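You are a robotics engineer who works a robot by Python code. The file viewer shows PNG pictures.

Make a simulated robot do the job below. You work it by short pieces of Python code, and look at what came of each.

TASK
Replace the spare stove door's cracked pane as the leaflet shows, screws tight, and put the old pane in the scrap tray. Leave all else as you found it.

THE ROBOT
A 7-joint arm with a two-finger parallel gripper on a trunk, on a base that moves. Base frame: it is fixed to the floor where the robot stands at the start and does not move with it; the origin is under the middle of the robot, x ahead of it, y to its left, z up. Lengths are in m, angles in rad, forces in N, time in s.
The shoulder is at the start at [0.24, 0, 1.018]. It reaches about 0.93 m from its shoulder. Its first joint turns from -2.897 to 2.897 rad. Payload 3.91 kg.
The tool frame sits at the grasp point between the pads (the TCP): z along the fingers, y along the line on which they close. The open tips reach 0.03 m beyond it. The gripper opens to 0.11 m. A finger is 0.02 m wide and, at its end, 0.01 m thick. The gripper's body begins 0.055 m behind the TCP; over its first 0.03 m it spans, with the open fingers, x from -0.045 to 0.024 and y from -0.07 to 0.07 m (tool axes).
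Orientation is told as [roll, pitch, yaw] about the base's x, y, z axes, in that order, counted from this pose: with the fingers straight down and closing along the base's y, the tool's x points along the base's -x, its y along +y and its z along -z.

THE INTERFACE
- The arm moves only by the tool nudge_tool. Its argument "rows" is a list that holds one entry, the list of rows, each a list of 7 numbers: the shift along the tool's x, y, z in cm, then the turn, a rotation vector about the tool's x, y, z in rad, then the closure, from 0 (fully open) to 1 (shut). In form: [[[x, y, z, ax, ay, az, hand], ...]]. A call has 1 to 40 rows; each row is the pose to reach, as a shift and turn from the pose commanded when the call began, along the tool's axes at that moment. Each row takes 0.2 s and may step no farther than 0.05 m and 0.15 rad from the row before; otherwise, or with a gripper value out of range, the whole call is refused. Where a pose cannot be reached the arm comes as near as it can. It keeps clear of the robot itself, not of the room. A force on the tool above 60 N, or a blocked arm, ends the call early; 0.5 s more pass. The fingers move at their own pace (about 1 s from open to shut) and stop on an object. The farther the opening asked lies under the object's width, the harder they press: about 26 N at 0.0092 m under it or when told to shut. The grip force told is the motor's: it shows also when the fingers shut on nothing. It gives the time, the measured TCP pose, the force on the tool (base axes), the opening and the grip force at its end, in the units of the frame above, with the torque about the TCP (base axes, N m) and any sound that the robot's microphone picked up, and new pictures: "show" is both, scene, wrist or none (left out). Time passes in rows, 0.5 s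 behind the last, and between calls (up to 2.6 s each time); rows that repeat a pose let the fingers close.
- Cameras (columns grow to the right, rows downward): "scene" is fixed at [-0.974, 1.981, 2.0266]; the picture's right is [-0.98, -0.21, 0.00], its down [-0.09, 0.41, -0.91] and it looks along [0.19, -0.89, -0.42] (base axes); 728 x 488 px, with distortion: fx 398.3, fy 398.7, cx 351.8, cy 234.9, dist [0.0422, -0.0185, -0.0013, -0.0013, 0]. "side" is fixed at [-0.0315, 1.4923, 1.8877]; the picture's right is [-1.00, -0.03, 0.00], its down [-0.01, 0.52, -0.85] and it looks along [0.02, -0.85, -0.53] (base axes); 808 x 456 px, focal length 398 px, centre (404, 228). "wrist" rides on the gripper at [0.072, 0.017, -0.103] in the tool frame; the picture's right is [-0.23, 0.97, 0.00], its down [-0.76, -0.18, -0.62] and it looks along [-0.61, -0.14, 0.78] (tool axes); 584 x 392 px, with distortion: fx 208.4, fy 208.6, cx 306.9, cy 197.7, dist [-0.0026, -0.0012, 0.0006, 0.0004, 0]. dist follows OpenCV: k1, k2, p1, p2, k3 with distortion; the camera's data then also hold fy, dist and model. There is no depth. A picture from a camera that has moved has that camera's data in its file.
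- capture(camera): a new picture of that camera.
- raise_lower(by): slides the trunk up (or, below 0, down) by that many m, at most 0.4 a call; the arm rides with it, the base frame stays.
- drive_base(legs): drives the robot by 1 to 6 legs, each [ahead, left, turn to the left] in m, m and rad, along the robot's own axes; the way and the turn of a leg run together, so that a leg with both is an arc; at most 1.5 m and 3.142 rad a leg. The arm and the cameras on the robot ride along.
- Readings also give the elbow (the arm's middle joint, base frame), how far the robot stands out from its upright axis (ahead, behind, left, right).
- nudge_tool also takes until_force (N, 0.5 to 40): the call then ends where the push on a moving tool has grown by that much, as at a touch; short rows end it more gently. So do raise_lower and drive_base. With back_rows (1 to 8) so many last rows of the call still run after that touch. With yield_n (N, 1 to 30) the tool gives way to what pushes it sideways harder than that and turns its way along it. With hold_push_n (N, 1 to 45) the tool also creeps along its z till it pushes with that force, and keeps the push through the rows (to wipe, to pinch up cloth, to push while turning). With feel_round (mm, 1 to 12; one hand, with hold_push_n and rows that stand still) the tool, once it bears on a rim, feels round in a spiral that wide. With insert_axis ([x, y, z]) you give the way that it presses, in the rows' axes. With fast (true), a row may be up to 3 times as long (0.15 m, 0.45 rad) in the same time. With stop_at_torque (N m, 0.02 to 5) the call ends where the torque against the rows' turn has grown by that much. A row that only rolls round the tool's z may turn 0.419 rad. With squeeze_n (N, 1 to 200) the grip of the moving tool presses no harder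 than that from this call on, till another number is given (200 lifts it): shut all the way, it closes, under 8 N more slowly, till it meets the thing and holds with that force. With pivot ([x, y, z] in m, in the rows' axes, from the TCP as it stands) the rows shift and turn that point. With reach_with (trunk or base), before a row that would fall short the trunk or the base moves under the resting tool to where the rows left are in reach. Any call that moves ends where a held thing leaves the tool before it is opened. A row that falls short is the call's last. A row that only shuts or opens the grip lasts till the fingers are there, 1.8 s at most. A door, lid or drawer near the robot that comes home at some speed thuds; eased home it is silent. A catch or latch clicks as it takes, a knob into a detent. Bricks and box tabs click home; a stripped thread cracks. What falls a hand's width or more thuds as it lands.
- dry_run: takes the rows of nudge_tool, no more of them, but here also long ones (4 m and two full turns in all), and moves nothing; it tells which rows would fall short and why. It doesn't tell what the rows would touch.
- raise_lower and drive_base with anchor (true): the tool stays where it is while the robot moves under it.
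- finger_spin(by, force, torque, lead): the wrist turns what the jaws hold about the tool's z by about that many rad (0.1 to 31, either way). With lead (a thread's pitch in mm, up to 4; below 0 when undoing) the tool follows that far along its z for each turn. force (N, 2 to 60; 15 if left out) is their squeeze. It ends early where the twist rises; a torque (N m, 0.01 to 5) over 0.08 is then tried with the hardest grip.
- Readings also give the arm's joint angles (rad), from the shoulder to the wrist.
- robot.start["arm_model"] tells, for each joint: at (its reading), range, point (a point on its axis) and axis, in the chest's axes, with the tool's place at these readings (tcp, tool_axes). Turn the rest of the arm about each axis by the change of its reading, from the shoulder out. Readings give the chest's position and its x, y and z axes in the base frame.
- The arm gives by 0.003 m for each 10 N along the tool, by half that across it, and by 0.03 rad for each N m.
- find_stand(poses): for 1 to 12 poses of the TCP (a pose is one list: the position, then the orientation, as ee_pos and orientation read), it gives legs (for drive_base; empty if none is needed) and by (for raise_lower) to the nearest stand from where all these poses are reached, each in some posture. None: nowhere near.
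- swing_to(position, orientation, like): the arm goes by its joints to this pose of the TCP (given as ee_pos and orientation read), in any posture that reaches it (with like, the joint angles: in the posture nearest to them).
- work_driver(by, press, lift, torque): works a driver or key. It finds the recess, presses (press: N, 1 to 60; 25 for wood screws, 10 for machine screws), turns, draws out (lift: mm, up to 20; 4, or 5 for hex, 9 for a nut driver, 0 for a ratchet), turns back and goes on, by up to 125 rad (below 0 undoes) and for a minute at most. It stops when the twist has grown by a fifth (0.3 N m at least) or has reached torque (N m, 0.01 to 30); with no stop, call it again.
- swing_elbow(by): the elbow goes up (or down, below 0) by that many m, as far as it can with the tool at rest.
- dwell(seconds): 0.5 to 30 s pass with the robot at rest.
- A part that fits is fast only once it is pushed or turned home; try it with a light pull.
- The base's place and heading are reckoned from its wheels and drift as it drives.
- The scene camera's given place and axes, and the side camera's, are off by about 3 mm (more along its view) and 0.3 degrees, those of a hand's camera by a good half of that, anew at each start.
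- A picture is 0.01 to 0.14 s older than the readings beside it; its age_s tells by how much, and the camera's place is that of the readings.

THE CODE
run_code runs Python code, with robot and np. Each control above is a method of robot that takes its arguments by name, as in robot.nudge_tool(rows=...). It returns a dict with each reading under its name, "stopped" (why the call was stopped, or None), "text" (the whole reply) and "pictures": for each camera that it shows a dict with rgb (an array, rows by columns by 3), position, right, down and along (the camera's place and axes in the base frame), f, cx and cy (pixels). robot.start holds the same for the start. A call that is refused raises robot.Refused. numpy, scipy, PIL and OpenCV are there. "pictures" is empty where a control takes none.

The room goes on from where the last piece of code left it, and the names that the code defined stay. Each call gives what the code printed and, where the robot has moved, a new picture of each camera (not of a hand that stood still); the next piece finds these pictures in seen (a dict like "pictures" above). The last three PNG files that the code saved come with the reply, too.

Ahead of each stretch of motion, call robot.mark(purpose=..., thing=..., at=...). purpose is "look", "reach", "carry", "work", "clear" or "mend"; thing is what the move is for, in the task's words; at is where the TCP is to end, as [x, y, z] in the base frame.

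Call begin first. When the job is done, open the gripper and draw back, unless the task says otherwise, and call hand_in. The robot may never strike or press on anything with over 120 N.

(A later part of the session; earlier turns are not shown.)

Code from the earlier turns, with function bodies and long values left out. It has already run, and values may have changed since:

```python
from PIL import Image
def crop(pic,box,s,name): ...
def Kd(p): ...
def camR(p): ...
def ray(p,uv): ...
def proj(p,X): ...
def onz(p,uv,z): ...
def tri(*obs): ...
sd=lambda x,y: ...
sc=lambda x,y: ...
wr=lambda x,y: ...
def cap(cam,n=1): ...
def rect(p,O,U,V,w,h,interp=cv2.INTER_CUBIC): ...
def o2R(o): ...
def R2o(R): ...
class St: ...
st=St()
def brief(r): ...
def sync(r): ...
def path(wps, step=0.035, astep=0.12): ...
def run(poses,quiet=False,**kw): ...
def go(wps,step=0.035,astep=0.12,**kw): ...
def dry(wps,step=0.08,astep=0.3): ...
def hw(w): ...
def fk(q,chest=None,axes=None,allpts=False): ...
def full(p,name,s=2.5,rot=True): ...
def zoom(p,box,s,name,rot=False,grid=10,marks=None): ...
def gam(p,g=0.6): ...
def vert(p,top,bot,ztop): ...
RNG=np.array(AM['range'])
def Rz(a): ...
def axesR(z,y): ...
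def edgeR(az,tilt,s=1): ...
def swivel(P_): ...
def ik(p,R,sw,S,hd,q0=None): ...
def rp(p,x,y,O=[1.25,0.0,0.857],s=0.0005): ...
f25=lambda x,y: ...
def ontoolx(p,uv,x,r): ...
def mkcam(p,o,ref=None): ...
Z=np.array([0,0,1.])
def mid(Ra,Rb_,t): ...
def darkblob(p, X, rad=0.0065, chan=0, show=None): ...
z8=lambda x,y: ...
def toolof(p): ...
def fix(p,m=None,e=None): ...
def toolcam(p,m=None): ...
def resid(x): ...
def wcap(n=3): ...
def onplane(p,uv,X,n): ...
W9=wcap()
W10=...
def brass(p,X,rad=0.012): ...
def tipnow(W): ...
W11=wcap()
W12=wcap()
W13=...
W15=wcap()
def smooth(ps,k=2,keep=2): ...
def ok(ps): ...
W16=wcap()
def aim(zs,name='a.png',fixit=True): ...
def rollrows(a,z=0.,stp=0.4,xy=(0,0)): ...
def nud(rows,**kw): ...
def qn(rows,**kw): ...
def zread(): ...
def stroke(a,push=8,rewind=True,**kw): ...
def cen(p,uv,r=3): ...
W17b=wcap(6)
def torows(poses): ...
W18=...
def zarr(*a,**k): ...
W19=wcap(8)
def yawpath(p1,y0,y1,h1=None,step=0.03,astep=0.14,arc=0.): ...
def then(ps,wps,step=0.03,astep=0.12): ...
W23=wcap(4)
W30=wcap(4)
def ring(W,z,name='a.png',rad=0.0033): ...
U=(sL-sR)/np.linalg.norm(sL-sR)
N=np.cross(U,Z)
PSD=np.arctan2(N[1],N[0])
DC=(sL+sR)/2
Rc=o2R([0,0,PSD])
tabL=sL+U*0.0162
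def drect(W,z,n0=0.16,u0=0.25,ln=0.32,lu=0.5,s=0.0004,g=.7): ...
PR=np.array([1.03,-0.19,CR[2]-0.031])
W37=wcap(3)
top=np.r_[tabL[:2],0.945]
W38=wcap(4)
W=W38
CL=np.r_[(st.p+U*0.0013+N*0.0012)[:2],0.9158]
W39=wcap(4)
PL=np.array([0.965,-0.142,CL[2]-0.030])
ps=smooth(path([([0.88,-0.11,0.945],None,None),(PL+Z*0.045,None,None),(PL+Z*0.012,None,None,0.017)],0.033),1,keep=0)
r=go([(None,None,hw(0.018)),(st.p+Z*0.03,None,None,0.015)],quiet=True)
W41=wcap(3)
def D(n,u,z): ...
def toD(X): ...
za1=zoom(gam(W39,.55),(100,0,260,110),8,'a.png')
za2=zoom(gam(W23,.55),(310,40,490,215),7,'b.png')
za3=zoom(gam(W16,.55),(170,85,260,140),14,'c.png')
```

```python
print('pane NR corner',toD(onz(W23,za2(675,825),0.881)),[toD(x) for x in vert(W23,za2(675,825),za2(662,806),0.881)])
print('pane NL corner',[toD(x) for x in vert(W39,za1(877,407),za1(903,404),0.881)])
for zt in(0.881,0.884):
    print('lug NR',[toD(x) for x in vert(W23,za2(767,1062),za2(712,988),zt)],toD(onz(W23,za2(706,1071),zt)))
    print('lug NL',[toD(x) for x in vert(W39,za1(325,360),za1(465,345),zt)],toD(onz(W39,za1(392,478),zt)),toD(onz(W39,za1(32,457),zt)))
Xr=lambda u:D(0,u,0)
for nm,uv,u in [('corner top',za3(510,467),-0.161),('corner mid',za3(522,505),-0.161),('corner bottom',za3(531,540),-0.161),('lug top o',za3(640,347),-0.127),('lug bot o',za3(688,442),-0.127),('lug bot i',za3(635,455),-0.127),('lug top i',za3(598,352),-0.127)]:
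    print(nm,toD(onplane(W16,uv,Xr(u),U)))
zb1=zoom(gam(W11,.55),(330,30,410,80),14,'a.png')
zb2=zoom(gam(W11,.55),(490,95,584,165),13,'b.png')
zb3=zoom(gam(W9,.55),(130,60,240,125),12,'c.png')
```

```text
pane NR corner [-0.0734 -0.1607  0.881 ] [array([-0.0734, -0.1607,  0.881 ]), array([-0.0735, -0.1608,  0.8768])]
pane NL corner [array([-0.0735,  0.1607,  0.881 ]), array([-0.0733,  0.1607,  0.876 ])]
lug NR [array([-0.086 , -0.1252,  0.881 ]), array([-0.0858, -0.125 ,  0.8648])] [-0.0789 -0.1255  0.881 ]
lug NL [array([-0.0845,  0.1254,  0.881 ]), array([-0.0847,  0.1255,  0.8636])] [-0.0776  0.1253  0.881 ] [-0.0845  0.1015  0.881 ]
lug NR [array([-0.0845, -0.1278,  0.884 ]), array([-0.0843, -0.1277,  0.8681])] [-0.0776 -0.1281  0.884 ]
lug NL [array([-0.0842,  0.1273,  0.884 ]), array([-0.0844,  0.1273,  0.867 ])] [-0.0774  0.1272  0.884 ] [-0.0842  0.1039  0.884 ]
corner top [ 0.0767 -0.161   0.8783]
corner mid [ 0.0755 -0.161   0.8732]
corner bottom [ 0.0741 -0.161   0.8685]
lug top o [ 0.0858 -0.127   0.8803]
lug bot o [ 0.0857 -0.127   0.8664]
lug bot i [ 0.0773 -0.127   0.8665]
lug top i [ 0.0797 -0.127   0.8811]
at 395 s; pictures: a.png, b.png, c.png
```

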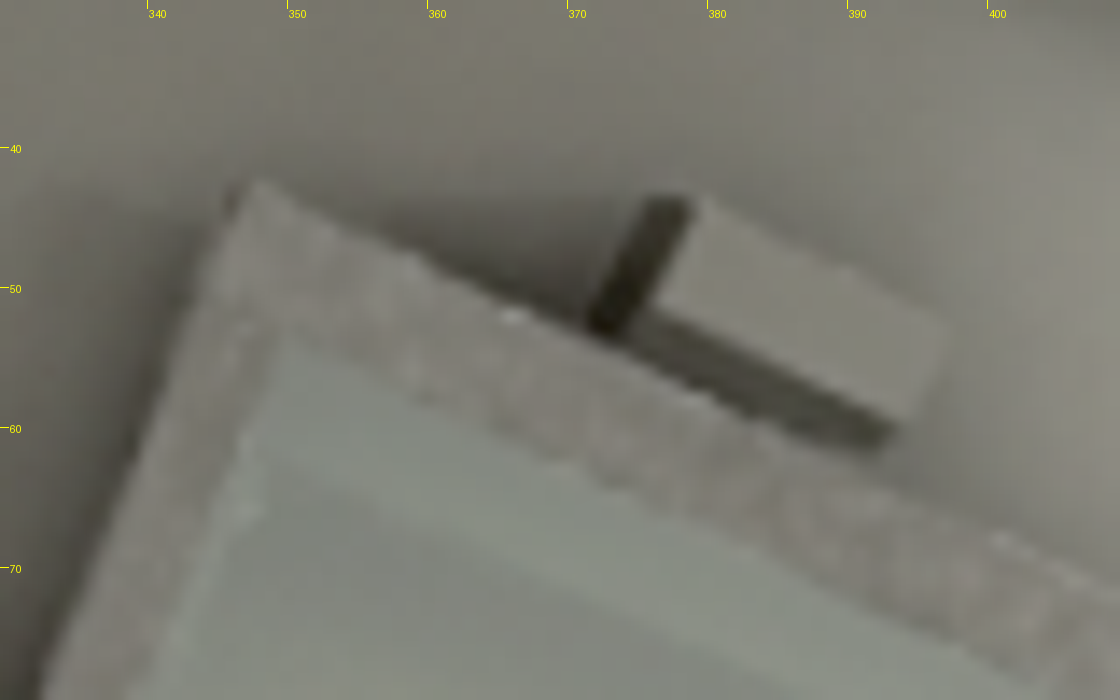

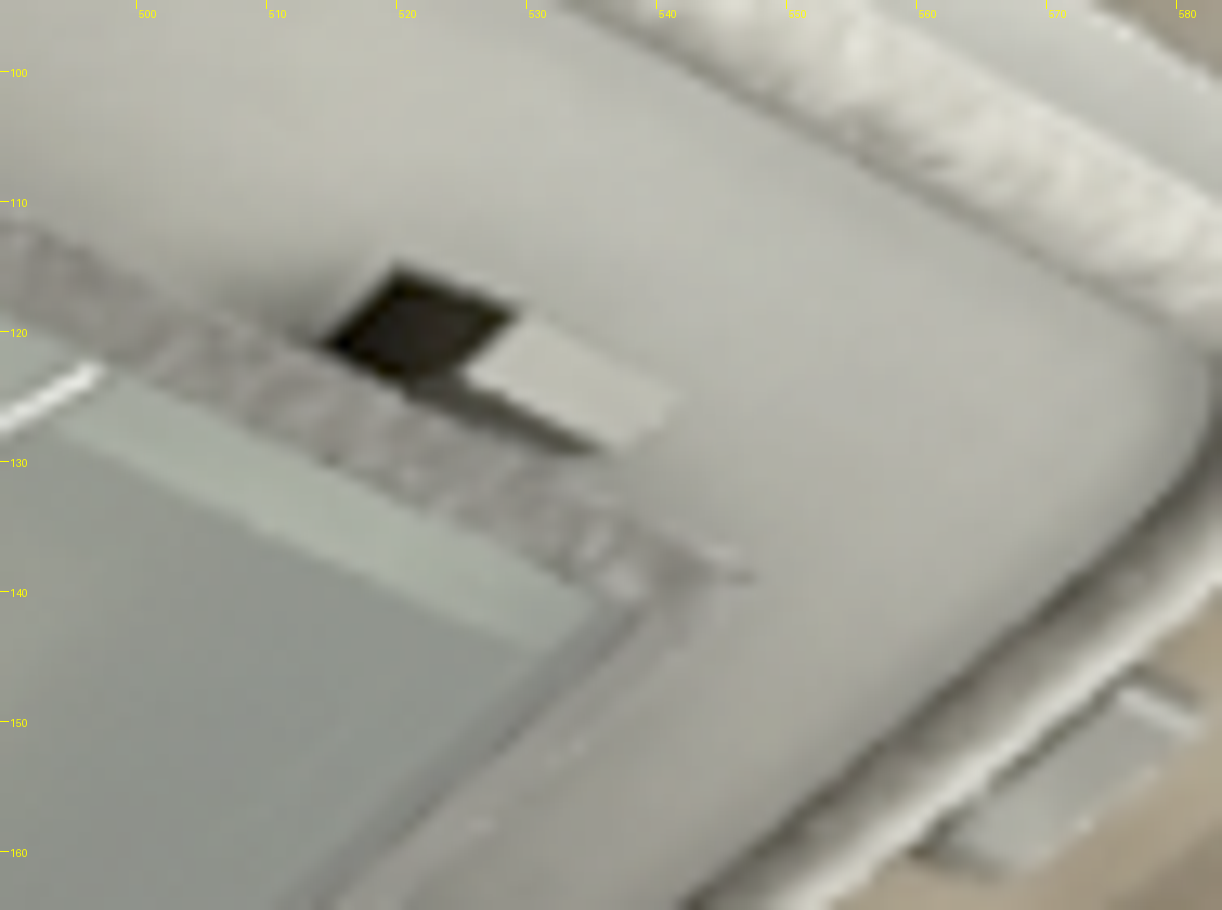

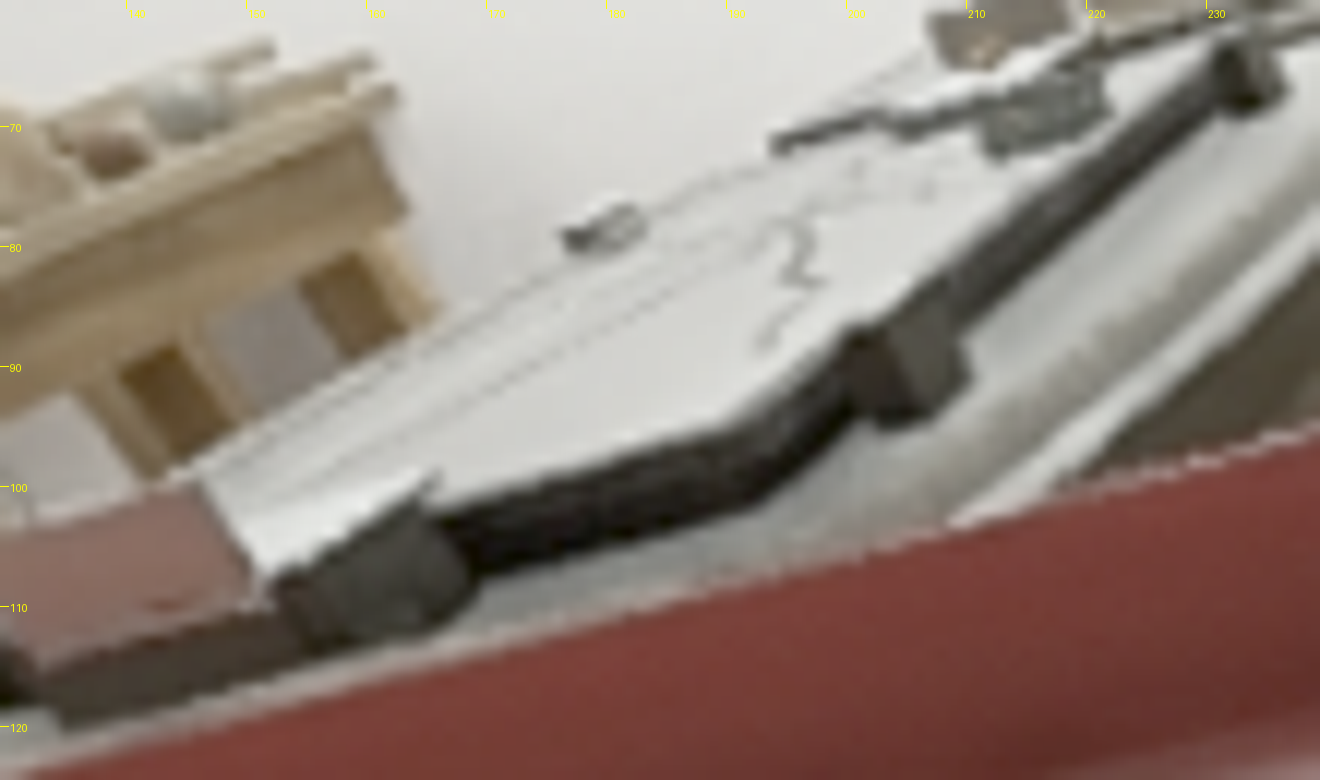

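```python
def hook(P,az,th,w,d):
    # pose with the lower pad touching point P, d from the finger's tip, jaws open by w
    R=edgeR(az,th); return np.array(P)+R[:,1]*w/2-R[:,2]*(0.03-d),R,hw(w)
keys={'A':hook(D(-.0735,0,.876),PSD,0.58,0.04,0.002),'A1':hook(D(-.07,0,.905),PSD,0.25,0.04,0.002),'A2':hook(D(-.062,0,.93),PSD,0.38,0.004,0.035),
'T':hook([0.808,-0.385,0.915],PSD+1.571,0.44,0.004,0.035),'T2':hook([0.81,-0.40,0.86],PSD+1.571,0.87,0.05,0.0),'N':hook([0.705,0.315,0.868],PSD+1.571,0.27,0.11,0.03)}
for S in([0.23,-0.27,1.09],[0.22,-0.24,1.09]):
  print(S)
  for k,(p,R,h) in keys.items():
    for sw in(-1.45,-1.9):
        q=ik(np.array(p),R,sw,S,0.)
        print(k,sw,None if q is None else (np.round(q,2),'OK' if np.all((q>RNG[:,0])&(q<RNG[:,1])) else 'x',fk(q,np.array(S)-[.1,0,0],np.eye(3),True)[2][3]))
Image.fromarray(np.hstack([np.array(drect(W,0.872,0.22,0.49,0.42,0.22,0.0005)) for W in(W13,W18,W19)])).save('a.png')
Image.fromarray(np.hstack([np.array(drect(W,0.877,0.28,-0.22,0.46,0.26,0.0006)) for W in(W10,W12,W17b)])).save('b.png')
Image.fromarray(np.hstack([np.array(drect(W,0.87,0.0,0.26,0.2,0.2,0.0004)) for W in(W18,W30,W15)])).save('c.png')
```

```text
[0.23, -0.27, 1.09]
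A -1.45 (array([ 0.32,  1.6 , -1.8 ,  2.34,  0.5 , -1.74, -2.8 ]), 'OK', array([ 0.5827, -0.3504,  1.0927]))
A -1.9 (array([ 0.38,  1.19, -1.64,  2.34,  0.22, -1.89,  3.09]), 'x', array([ 0.5528, -0.3614,  0.9547]))
A1 -1.45 (array([ 0.27,  1.56, -1.92,  2.38,  0.1 , -1.93, -2.79]), 'OK', array([ 0.5856, -0.334 ,  1.0726]))
A1 -1.9 (array([ 0.39,  1.15, -1.78,  2.38, -0.22, -1.9 ,  3.05]), 'x', array([ 0.5453, -0.361 ,  0.9378]))
A2 -1.45 (array([ 0.32,  1.58, -1.84,  2.3 ,  0.27, -1.77, -2.83]), 'OK', array([ 0.5824, -0.3514,  1.0849]))
A2 -1.9 (array([ 0.4 ,  1.18, -1.66,  2.3 , -0.01, -1.82,  3.03]), 'x', array([ 0.5493, -0.3652,  0.9493]))
T -1.45 (array([ 0.92,  1.51, -1.74,  0.94,  2.74, -1.59, -0.2 ]), 'OK', array([ 0.4747, -0.5349,  1.0617]))
T -1.9 (array([ 0.91,  1.31, -1.33,  0.94,  2.35, -1.71, -0.03]), 'OK', array([ 0.4705, -0.5261,  1.0039]))
T2 -1.45 (array([ 0.95,  1.59, -1.7 ,  1.09,  2.35, -1.48, -0.06]), 'OK', array([ 0.4667, -0.5436,  1.0917]))
T2 -1.9 (array([ 0.94,  1.36, -1.31,  1.09,  1.97, -1.68,  0.07]), 'OK', array([ 0.4662, -0.5354,  1.0223]))
N -1.45 (array([-0.13,  1.48, -1.77,  1.1 ,  2.97, -0.44,  0.07]), 'x', array([ 0.5802, -0.188 ,  1.0516]))
N -1.9 (array([-0.13,  1.25, -1.38,  1.1 ,  2.22, -0.57,  0.48]), 'OK', array([ 0.566 , -0.1901,  0.9826]))
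[0.22, -0.24, 1.09]
A -1.45 (array([ 0.43,  1.6 , -1.81,  2.38,  0.47, -1.69, -2.83]), 'OK', array([ 0.5622, -0.3573,  1.0931]))
A -1.9 (array([ 0.49,  1.19, -1.65,  2.38,  0.22, -1.83,  3.05]), 'x', array([ 0.5302, -0.3666,  0.9537]))
A1 -1.45 (array([ 0.38,  1.56, -1.94,  2.43,  0.06, -1.88, -2.81]), 'OK', array([ 0.5663, -0.3431,  1.0729]))
A1 -1.9 (array([ 0.51,  1.16, -1.8 ,  2.43, -0.23, -1.84,  3.03]), 'x', array([ 0.5217, -0.3683,  0.9372]))
A2 -1.45 (array([ 0.43,  1.58, -1.84,  2.34,  0.24, -1.71, -2.86]), 'OK', array([ 0.5621, -0.3576,  1.0852]))
A2 -1.9 (array([ 0.51,  1.18, -1.68,  2.34, -0.01, -1.76,  3.01]), 'x', array([ 0.5266, -0.3695,  0.9483]))
T -1.45 (array([ 0.86,  1.5 , -1.73,  0.74,  2.73, -1.71, -0.25]), 'OK', array([ 0.4809, -0.4885,  1.0577]))
T -1.9 (array([ 0.85,  1.33, -1.31,  0.74,  2.34, -1.81, -0.11]), 'OK', array([ 0.4781, -0.4819,  1.0146]))
T2 -1.45 (array([ 0.92,  1.58, -1.7 ,  0.94,  2.35, -1.56, -0.14]), 'OK', array([ 0.4672, -0.5041,  1.0888]))
T2 -1.9 (array([ 0.9 ,  1.38, -1.3 ,  0.94,  1.96, -1.73, -0.03]), 'OK', array([ 0.4672, -0.4973,  1.0303]))
N -1.45 (array([-0.06,  1.49, -1.77,  1.16,  2.97, -0.46,  0.06]), 'x', array([ 0.5757, -0.1856,  1.0528]))
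N -1.9 (array([-0.05,  1.24, -1.39,  1.16,  2.22, -0.59,  0.48]), 'OK', array([ 0.5603, -0.1872,  0.9794]))
at 395 s; pictures: a.png, b.png, c.png
```

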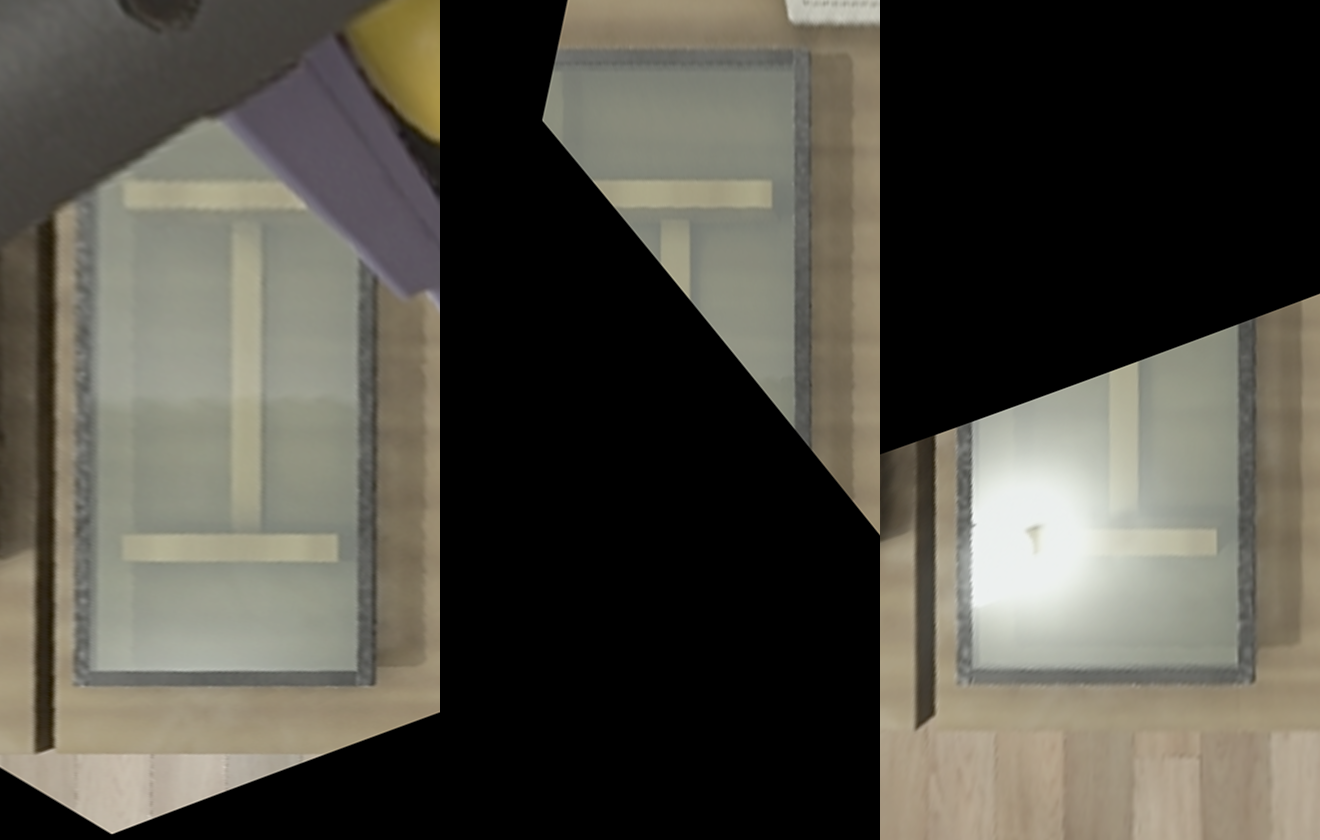

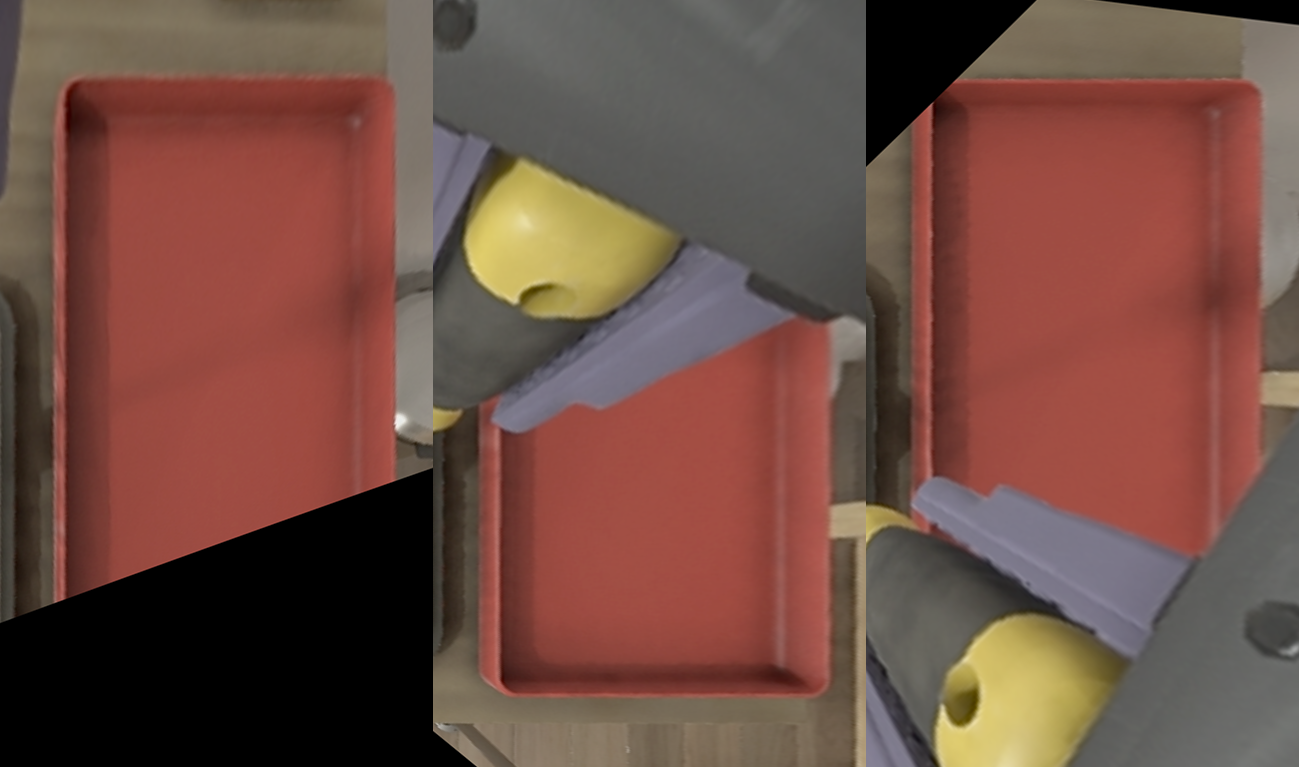

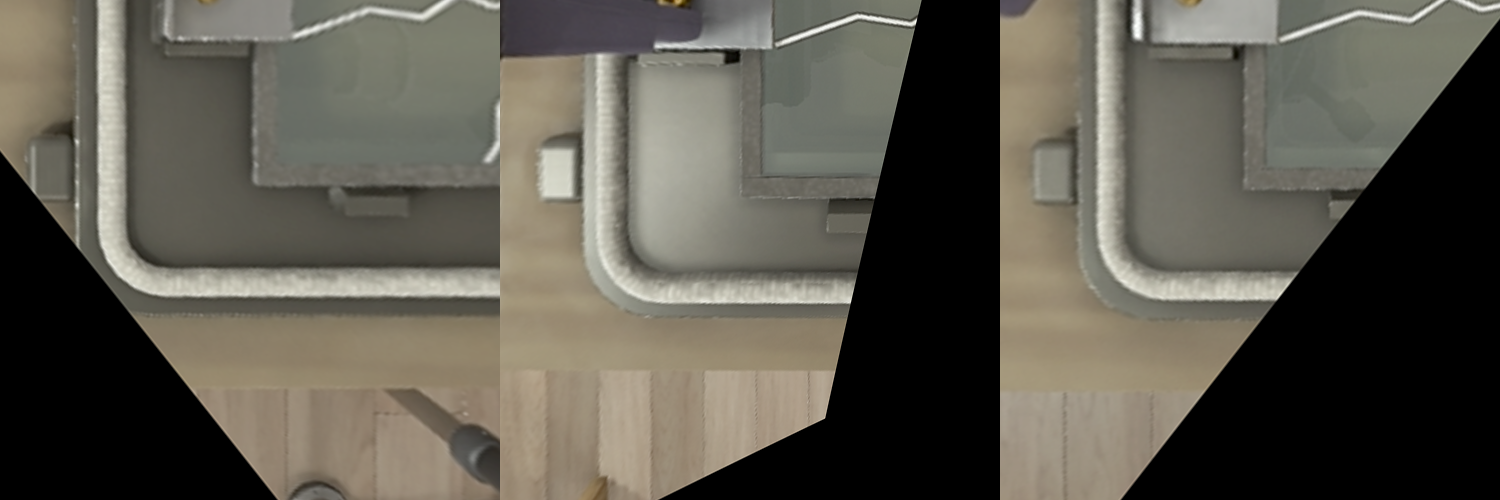

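```python
def hook(P,az,th,w,d):
    R=edgeR(az,th,-1); return np.array(P)-R[:,1]*w/2-R[:,2]*(0.03-d),R,hw(w)
keys={'A':hook(D(-.0735,0,.876),PSD,0.58,0.04,0.002),'A1':hook(D(-.07,0,.905),PSD,0.25,0.05,0.002),'A2':hook(D(-.062,0,.93),PSD,0.38,0.004,0.035),
'Tp':hook(D(.0485,-.31,0.915),PSD-1.571,0.44,0.004,0.035),'Tp2':hook(D(.0485,-.295,0.86),PSD-1.571,0.87,0.05,0.0),'N':hook(D(.037,.302,0.869),PSD+1.571,0.28,0.11,0.03),'N2':hook(D(.037,.31,0.915),PSD+1.571,0.38,0.004,0.03)}
for S in([0.14,-0.05,1.05],[0.13,-0.12,1.05],[0.12,-0.08,1.09]):
  print(S)
  for k,(p,R,h) in keys.items():
    o=[]
    for sw in(-1.4,-1.65,-1.9):
        q=ik(np.array(p),R,sw,S,0.)
        o.append(None if q is None else (str(np.round(q[3:],2)),'OK' if np.all((q>RNG[:,0])&(q<RNG[:,1])) else 'x',round(float(fk(q,np.array(S)-[.1,0,0],np.eye(3),True)[2][3][2]),2)))
    print(k,o)
```

```text
[0.14, -0.05, 1.05]
A [('[ 2.42  0.53 -1.15 -0.04]', 'OK', 1.09), ('[ 2.42  0.51 -1.27 -0.26]', 'OK', 1.01), ('[ 2.42  0.48 -1.38 -0.47]', 'OK', 0.93)]
A1 [('[ 2.5   0.03 -1.22  0.15]', 'OK', 1.07), ('[ 2.5   0.04 -1.23 -0.1 ]', 'OK', 0.99), ('[ 2.5   0.04 -1.24 -0.35]', 'OK', 0.91)]
A2 [('[ 2.38  0.27 -1.14  0.06]', 'OK', 1.08), ('[ 2.38  0.27 -1.2  -0.18]', 'OK', 1.0), ('[ 2.38  0.25 -1.26 -0.42]', 'OK', 0.93)]
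Tp [('[ 1.15  0.61 -1.82  0.3 ]', 'OK', 1.05), ('[ 1.15  0.36 -1.88  0.18]', 'OK', 1.01), ('[ 1.15  0.11 -1.91  0.04]', 'OK', 0.97)]
Tp2 [('[ 1.11  1.05 -1.69  0.27]', 'OK', 1.08), ('[ 1.11  0.82 -1.79  0.19]', 'OK', 1.04), ('[ 1.11  0.58 -1.88  0.09]', 'OK', 1.0)]
N [('[ 1.23  3.01 -0.76 -3.13]', 'x', 1.04), ('[ 1.23  2.66 -0.8  -2.93]', 'OK', 1.0), ('[ 1.23  2.36 -0.88 -2.77]', 'OK', 0.96)]
N2 [('[ 1.24  2.86 -0.77 -2.99]', 'OK', 1.05), ('[ 1.24  2.53 -0.83 -2.81]', 'OK', 1.01), ('[ 1.24  2.24 -0.93 -2.68]', 'OK', 0.96)]
[0.13, -0.12, 1.05]
A [('[ 2.34  0.54 -1.29  0.05]', 'OK', 1.09), ('[ 2.34  0.49 -1.4  -0.16]', 'OK', 1.01), ('[ 2.34  0.42 -1.5  -0.37]', 'OK', 0.93)]
A1 [('[ 2.42  0.09 -1.39  0.19]', 'OK', 1.07), ('[ 2.42  0.04 -1.4  -0.05]', 'OK', 0.99), ('[ 2.42 -0.01 -1.41 -0.28]', 'OK', 0.92)]
A2 [('[ 2.3   0.29 -1.28  0.11]', 'OK', 1.08), ('[ 2.3   0.25 -1.34 -0.12]', 'OK', 1.0), ('[ 2.3   0.19 -1.39 -0.34]', 'OK', 0.93)]
Tp [('[ 1.1   0.64 -1.89  0.34]', 'OK', 1.05), ('[ 1.1   0.38 -1.96  0.22]', 'OK', 1.01), ('[ 1.1   0.11 -1.99  0.08]', 'OK', 0.97)]
Tp2 [('[ 1.09  1.07 -1.75  0.35]', 'OK', 1.08), ('[ 1.09  0.84 -1.85  0.27]', 'OK', 1.04), ('[ 1.09  0.59 -1.94  0.17]', 'OK', 1.0)]
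N [('[ 1.02  3.02 -0.77 -3.11]', 'x', 1.04), ('[ 1.02  2.68 -0.8  -2.94]', 'OK', 1.0), ('[ 1.02  2.37 -0.87 -2.81]', 'OK', 0.97)]
N2 [('[ 1.03  2.87 -0.78 -2.98]', 'x', 1.05), ('[ 1.03  2.54 -0.83 -2.82]', 'OK', 1.01), ('[ 1.03  2.25 -0.91 -2.71]', 'OK', 0.97)]
[0.12, -0.08, 1.09]
A [('[ 2.32  0.42 -1.18  0.03]', 'OK', 1.11), ('[ 2.32  0.39 -1.27 -0.2 ]', 'OK', 1.03), ('[ 2.32  0.35 -1.35 -0.42]', 'OK', 0.96)]
A1 [('[ 2.39 -0.06 -1.27  0.21]', 'OK', 1.09), ('[ 2.39 -0.08 -1.25 -0.04]', 'OK', 1.01), ('[ 2.39 -0.09 -1.23 -0.28]', 'OK', 0.94)]
A2 [('[ 2.28  0.17 -1.17  0.12]', 'OK', 1.1), ('[ 2.28  0.15 -1.21 -0.12]', 'OK', 1.02), ('[ 2.28  0.13 -1.24 -0.36]', 'OK', 0.95)]
Tp [('[ 1.01  0.6  -1.78  0.33]', 'OK', 1.07), ('[ 1.01  0.35 -1.84  0.22]', 'OK', 1.03), ('[ 1.01  0.1  -1.86  0.1 ]', 'OK', 1.0)]
Tp2 [('[ 1.    1.03 -1.65  0.29]', 'OK', 1.1), ('[ 1.    0.8  -1.74  0.22]', 'OK', 1.06), ('[ 1.    0.56 -1.82  0.13]', 'OK', 1.03)]
N [('[ 1.02  3.04 -0.81  3.09]', 'x', 1.06), ('[ 1.02  2.71 -0.84 -3.04]', 'x', 1.02), ('[ 1.02  2.41 -0.91 -2.9 ]', 'OK', 0.99)]
N2 [('[ 1.04  2.89 -0.81 -3.08]', 'x', 1.07), ('[ 1.04  2.57 -0.86 -2.92]', 'OK', 1.03), ('[ 1.04  2.28 -0.94 -2.8 ]', 'OK', 0.99)]
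at 395 s; pictures: none, as the robot has not moved
```

```python
pA,RA,hA=hook(D(-.085,0,.925),PSD,0.60,0.045,0.0)
leg=np.array([-0.328,0.352,0]); pre=pA-leg+Z*0.04
w=[(st.p+[-0.015,-0.03,0.04],None,None),(pre,RA,hA)]
ps=smooth(path(w,0.03,0.13),1,keep=0)
if ok(ps):
    robot.mark(purpose='reach',thing='cracked pane',at=list(pA))
    r=run(ps)
    r=robot.raise_lower(by=-0.04); sync(r)
    r=robot.drive_base(legs=[[float(leg[0]),float(leg[1]),0]]); sync(r); print(r['text'])
    W42=wcap(4); full(gam(W42,.7),'a.png',rot=False)
```

```text
every row is in reach
time_s: 399.2 | stopped: None | ee_pos: [0.9459, -0.3508, 0.9989] | orientation: [-0.97, -0.003, 1.694] | force: [0.7, 0.6, -0.3] | ft_torque: [0.01, -0.02, -0.02] | grip_width: 0.0451 | gripper_force: 0.1 | joint angles: [1.136, 1.89, -1.602, 2.429, 0.737, -1.073, -0.016] | elbow: [0.6404, -0.6952, 1.2039] | chest position: [0.3645, -0.4, 1.0904]
   joints allow a turn about the tool's z of : [4.538, -3.142]
time_s: 403.8
ee_pos: [0.6189, 0.0052, 0.9604]
orientation: [-0.97, -0.004, 1.699]
force: [1.0, 0.0, -0.4]
ft_torque: [-0.04, 0.0, -0.04]
grip_width: 0.0451
gripper_force: 0.1
joint angles: [1.136, 1.892, -1.604, 2.429, 0.737, -1.07, -0.012]
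elbow: [0.3165, -0.3395, 1.1596]
trunk travel left (down, up): [-0.565, 0.117]
robot x, y, heading: [-0.1059, -0.0464, 0.006]
stands out: [0.767, 0.34, 0.34, 0.367]
chest position: [0.0362, -0.0471, 1.0505]
chest axes: [[1.0, 0.0065, 0.0002], [-0.0065, 1.0, -0.0002], [-0.0002, 0.0002, 1.0]]
at 404 s; pictures: scene, wrist, side, a.png
```

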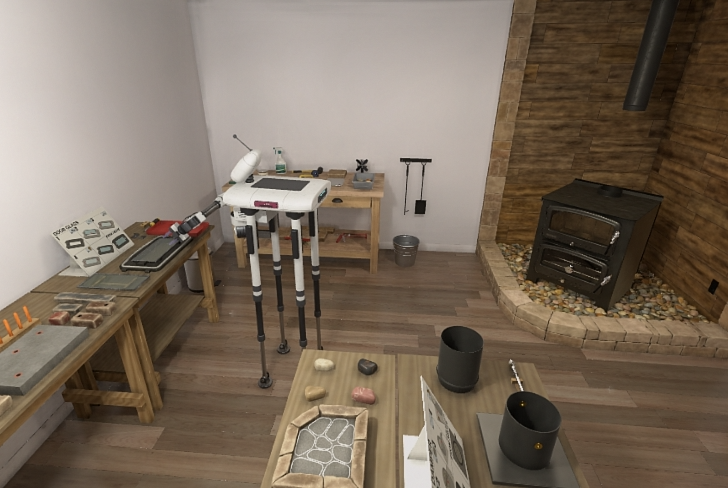

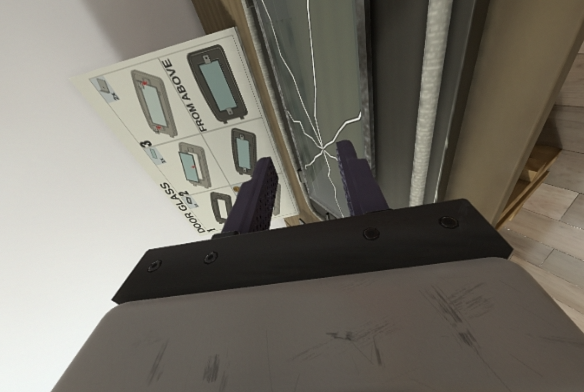

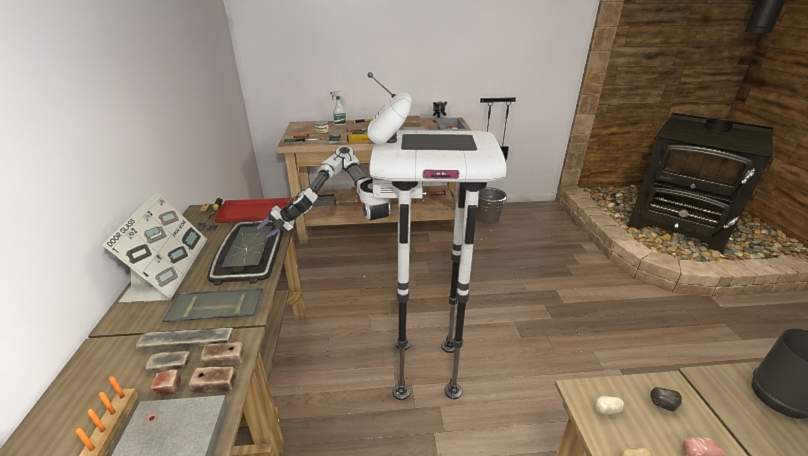

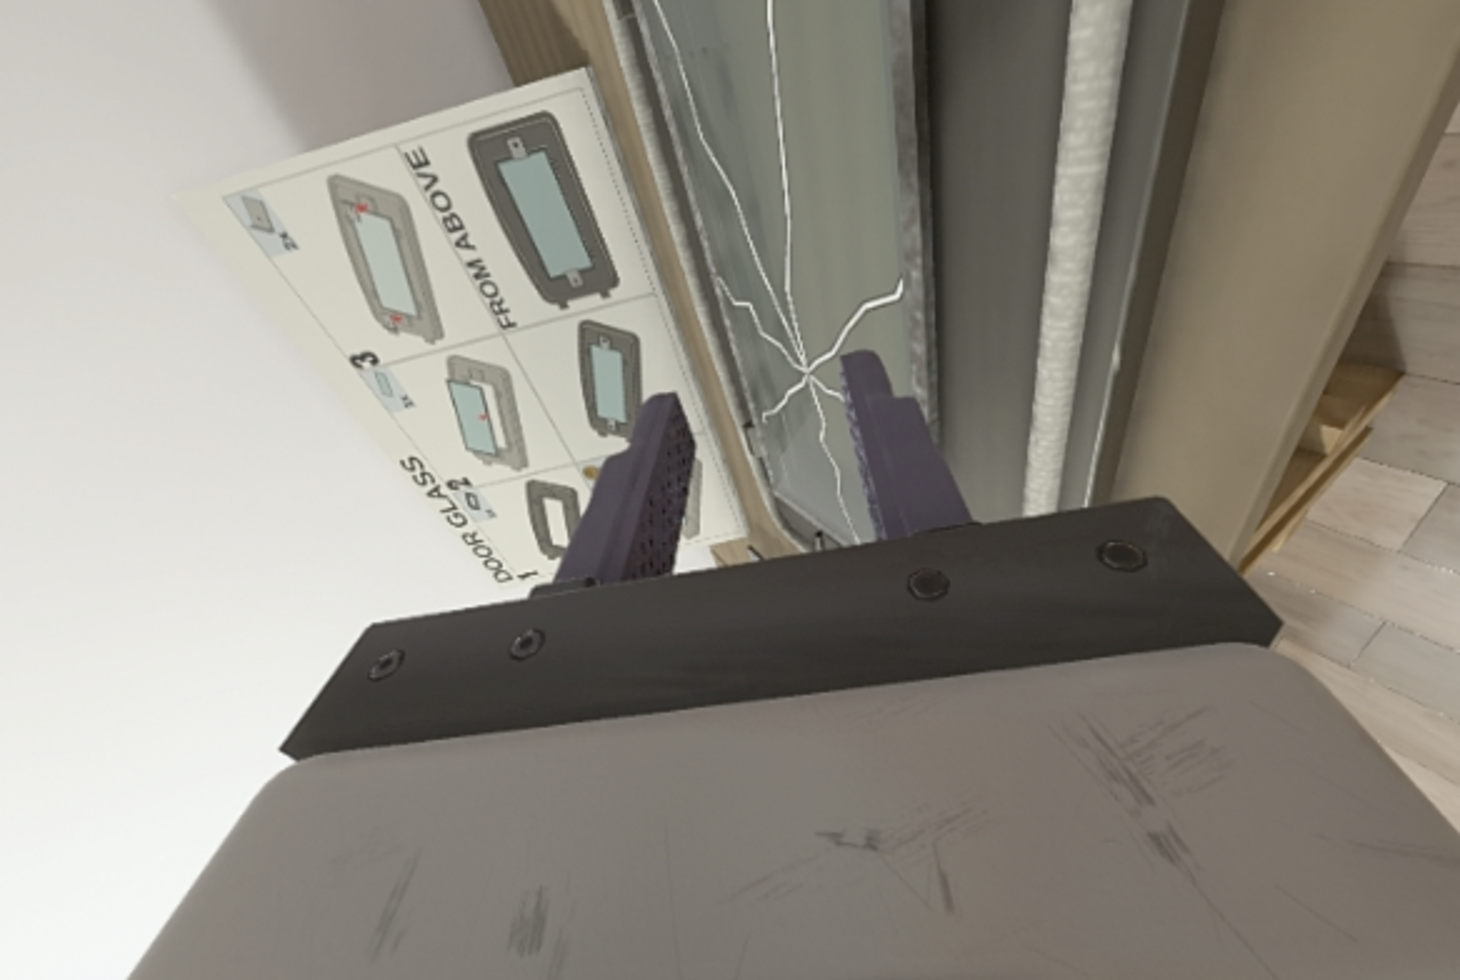

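```python
Image.fromarray(np.vstack([np.array(drect(W,0.881,0.10,0.2,0.24,0.36,0.0004)) for W in(W38,W42)])).save('a.png')
zoom(gam(W42,.6),(320,40,430,190),8,'b.png')
```

```text
at 404 s; pictures: a.png, b.png
```

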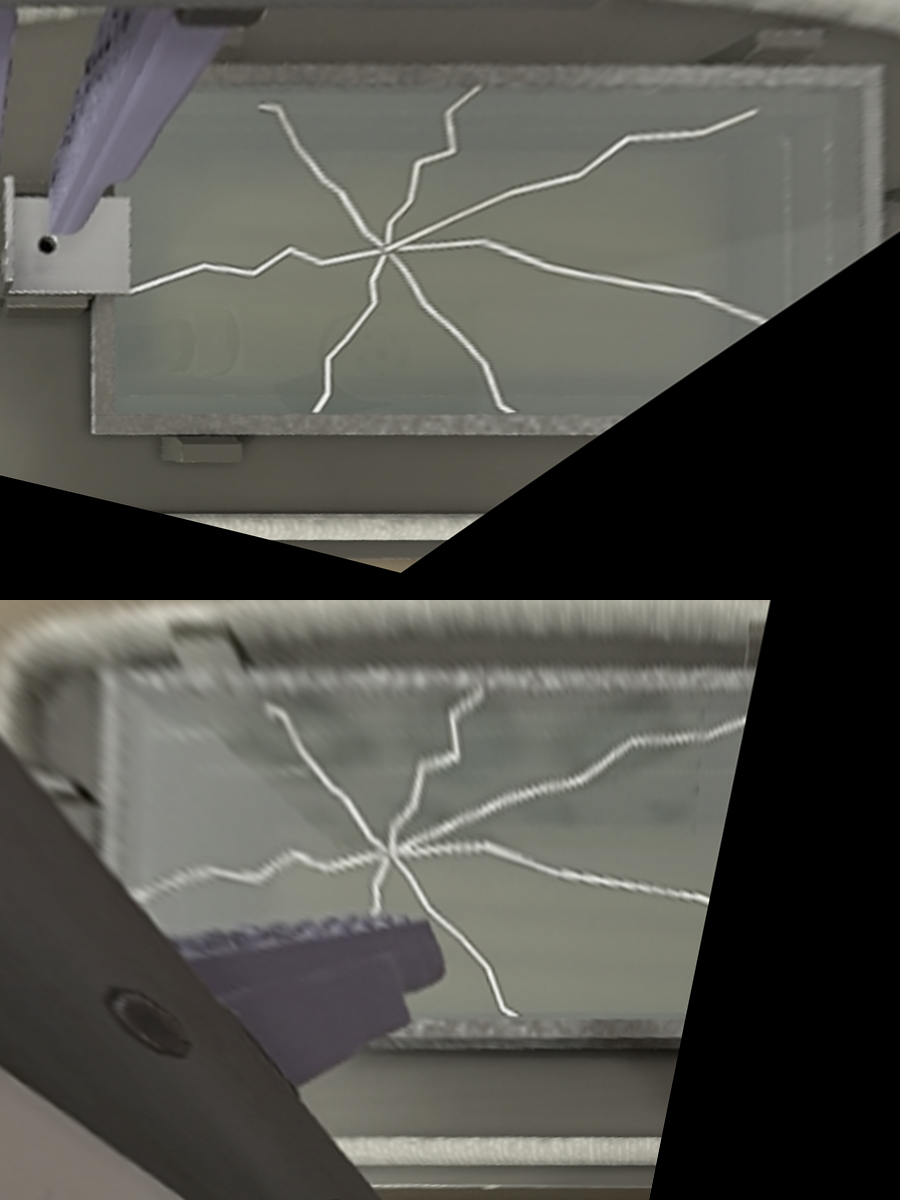

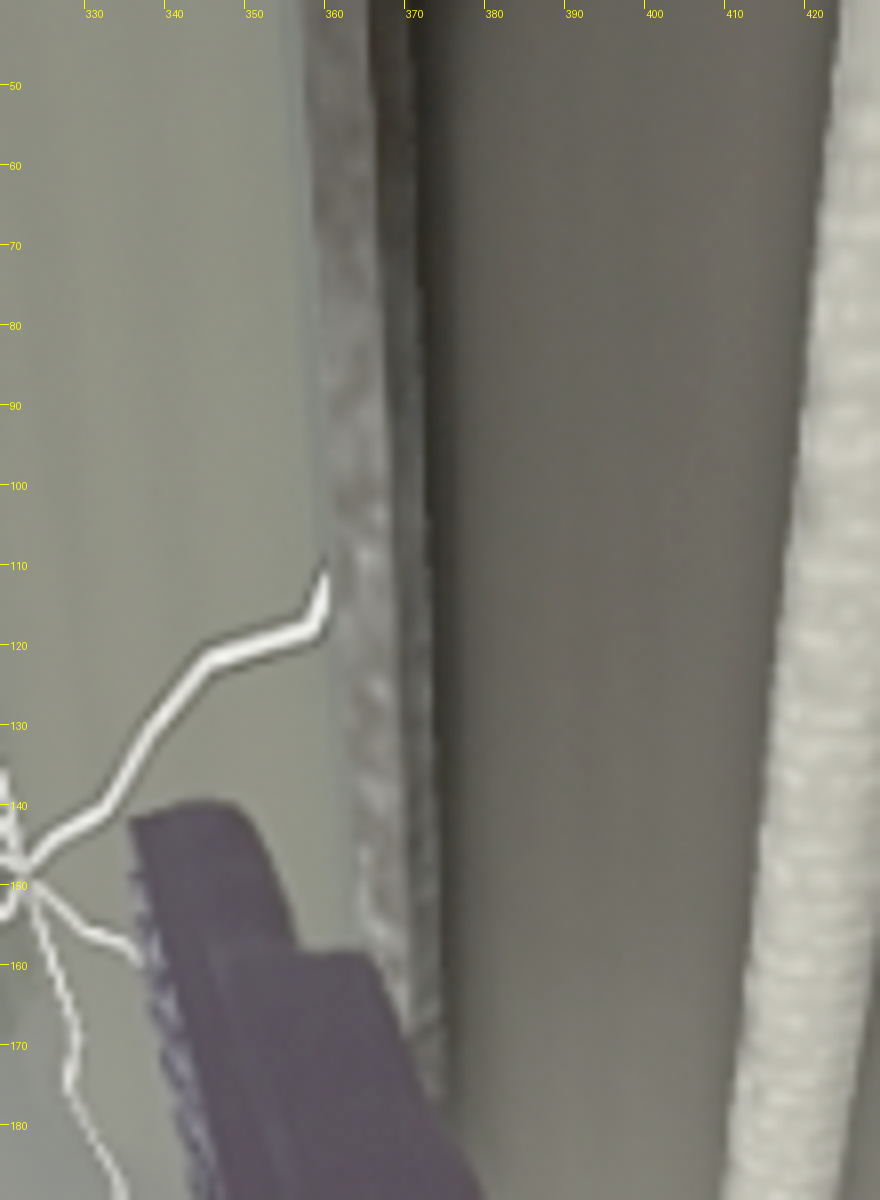

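```python
W=W42; st.p=(st.p+W['t'])/2; st.R=mid(st.R,W['R'],.5); st.h=hw(0.045)
def padtip(W=None,w=None):
    W=wcap(1) if W is None else W; w=st.last['grip_width'] if w is None else w
    t=(W['t']+np.array(st.last['ee_pos']))/2
    return toD(t+W['R']@[0,w/2,0.03])
r=go([hook(D(-.081,0,.886),PSD,0.60,0.045,0.0)+(0.015,)],quiet=True); print(padtip())
r=go([hook(D(-.081,0,.871),PSD,0.60,0.045,0.0)+(0.0015,)],until_force=2.5)
W43=wcap(4); print(padtip(W43))
zoom(gam(W43,.6),(290,90,400,200),9,'a.png',marks=proj(W43,[D(-.0745,u,z) for u in(-0.02,-0.01) for z in(0.8805,0.876)]))
```

```text
[-0.0817  0.0006  0.8854]
time_s: 407.2 | stopped: stopped in row 9: the force on the tool changed by as much as was asked; the commanded pose now lies on the row's line, as far along as the tool got | ee_pos: [0.621, 0.001, 0.9102] | orientation: [-0.969, -0.001, 1.698] | force: [0.3, 0.0, -0.1] | ft_torque: [0.0, -0.04, -0.02] | grip_width: 0.0448 | gripper_force: 0.0 | joint angles: [1.108, 1.789, -1.738, 2.423, 0.562, -1.089, 0.014] | elbow: [0.3266, -0.3423, 1.121] | chest position: [0.0361, -0.047, 1.0504]
   joints allow a turn about the tool's z of : [4.363, -3.316]
   stopped in row 9 : the force on the tool changed by as much as was asked; the commanded pose now lies on the row's line, as far along as the tool got
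[-0.0812 -0.0002  0.8751]
at 407 s; pictures: scene, wrist, side, a.png
```

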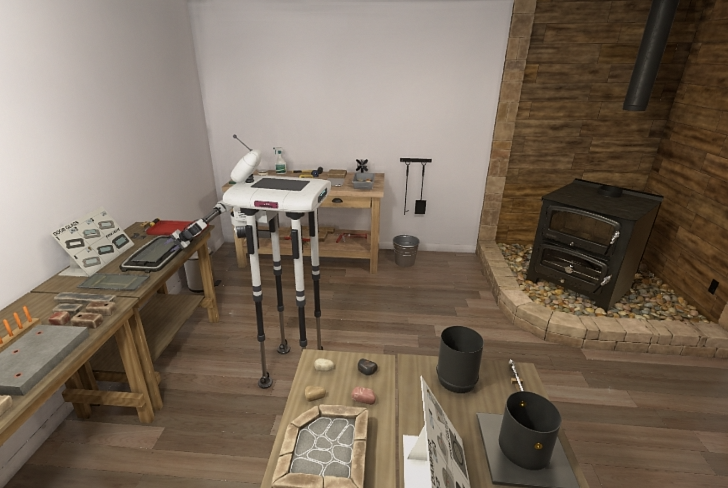

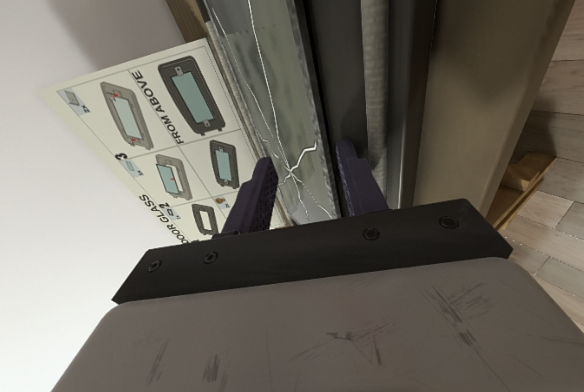

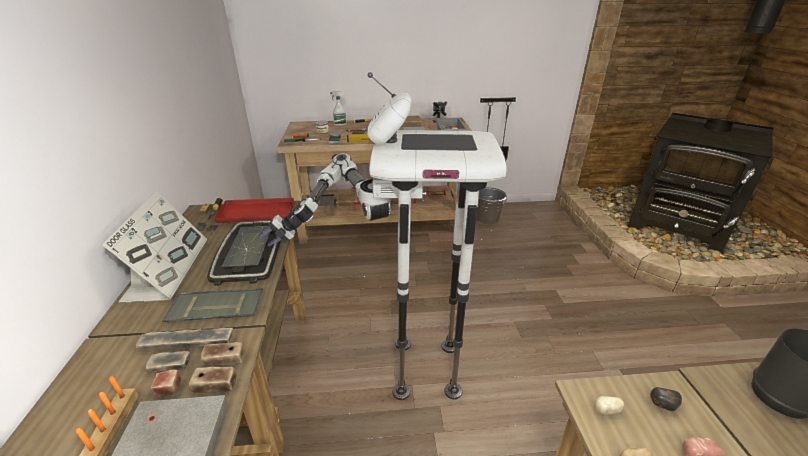

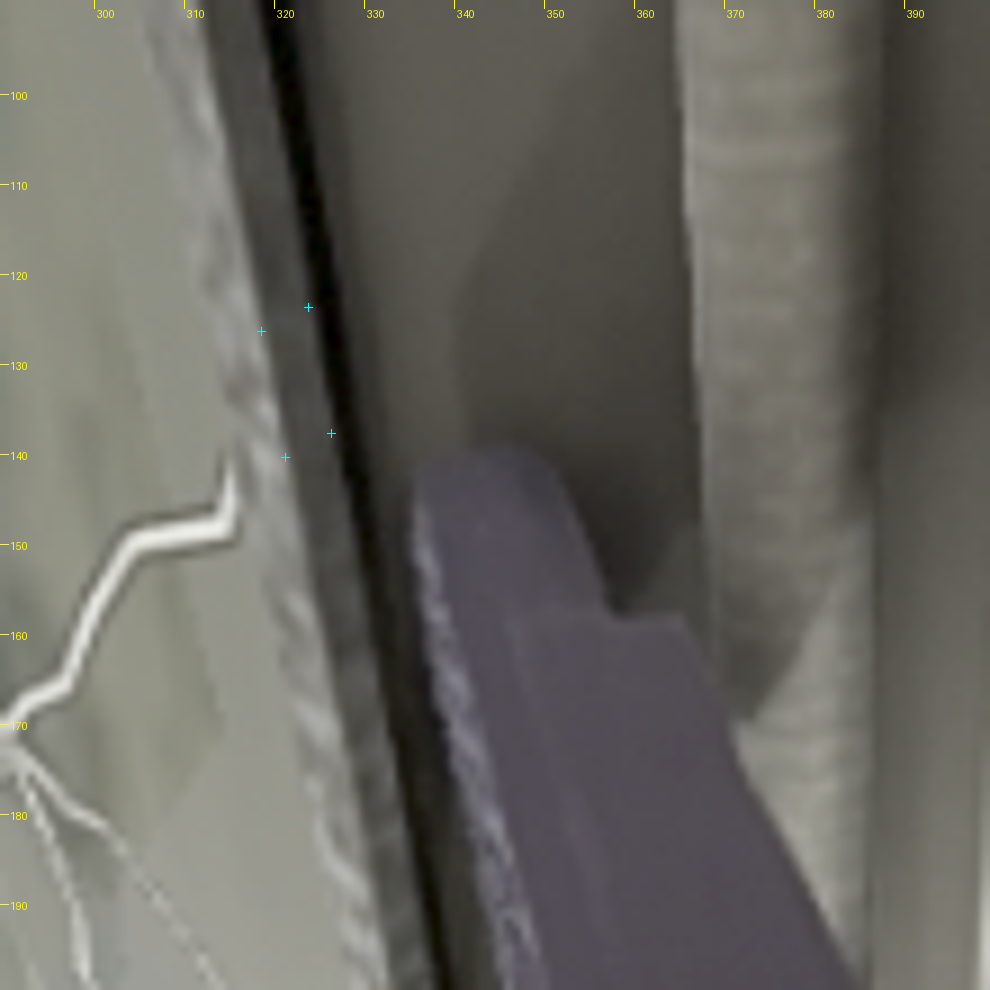

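```python
robot.mark(purpose='work',thing='cracked pane',at=list(st.p+N*0.013+Z*0.01))
st.p,st.R,st.h=hook(D(-.081,0,.875),PSD,0.60,0.045,0.0)
r=go([(st.p+N*0.0105,None,None,0.002)],until_force=8)
W44=wcap(4); print(padtip(W44))
ims=[zarr(gam(W44,.6),(300,100,380,190),8,marks=proj(W44,[D(-.0745,u,z) for u in(-0.02,-0.01) for z in(0.8805,0.876)]))]
if not r['stopped']:
    r=go([(st.p+N*0.0025+Z*0.009,None,None,0.002)],until_force=10)
    W45=wcap(4); print(padtip(W45))
    ims.append(zarr(gam(W45,.6),(300,100,380,190),8,marks=proj(W45,[D(-.0745,u,z) for u in(-0.02,-0.01) for z in(0.8805,0.876)])))
Image.fromarray(np.hstack(ims)).save('a.png')
```

```text
time_s: 408.7 | stopped: None | ee_pos: [0.6315, 0.0037, 0.9103] | orientation: [-0.967, -0.003, 1.698] | force: [-3.7, -0.6, 0.5] | ft_torque: [-0.07, 0.09, -0.03] | grip_width: 0.045 | gripper_force: 0.6 | joint angles: [1.093, 1.787, -1.737, 2.391, 0.578, -1.079, 0.002] | elbow: [0.3283, -0.3398, 1.1221] | chest position: [0.0359, -0.0471, 1.0505]
   joints allow a turn about the tool's z of : [4.363, -3.316]
[-0.0719  0.0007  0.8747]
time_s: 410.1 | stopped: None | ee_pos: [0.6319, 0.0033, 0.9163] | orientation: [-0.958, -0.005, 1.697] | force: [-8.3, 0.2, -2.8] | ft_torque: [-0.03, 0.3, -0.03] | grip_width: 0.0463 | gripper_force: 3.2 | joint angles: [1.094, 1.803, -1.716, 2.386, 0.618, -1.07, -0.012] | elbow: [0.331, -0.3418, 1.1279] | chest position: [0.036, -0.047, 1.0505]
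   joints allow a turn about the tool's z of : [4.363, -3.316]
[-0.0716  0.0003  0.8808]
at 410 s; pictures: scene, wrist, side, a.png
```

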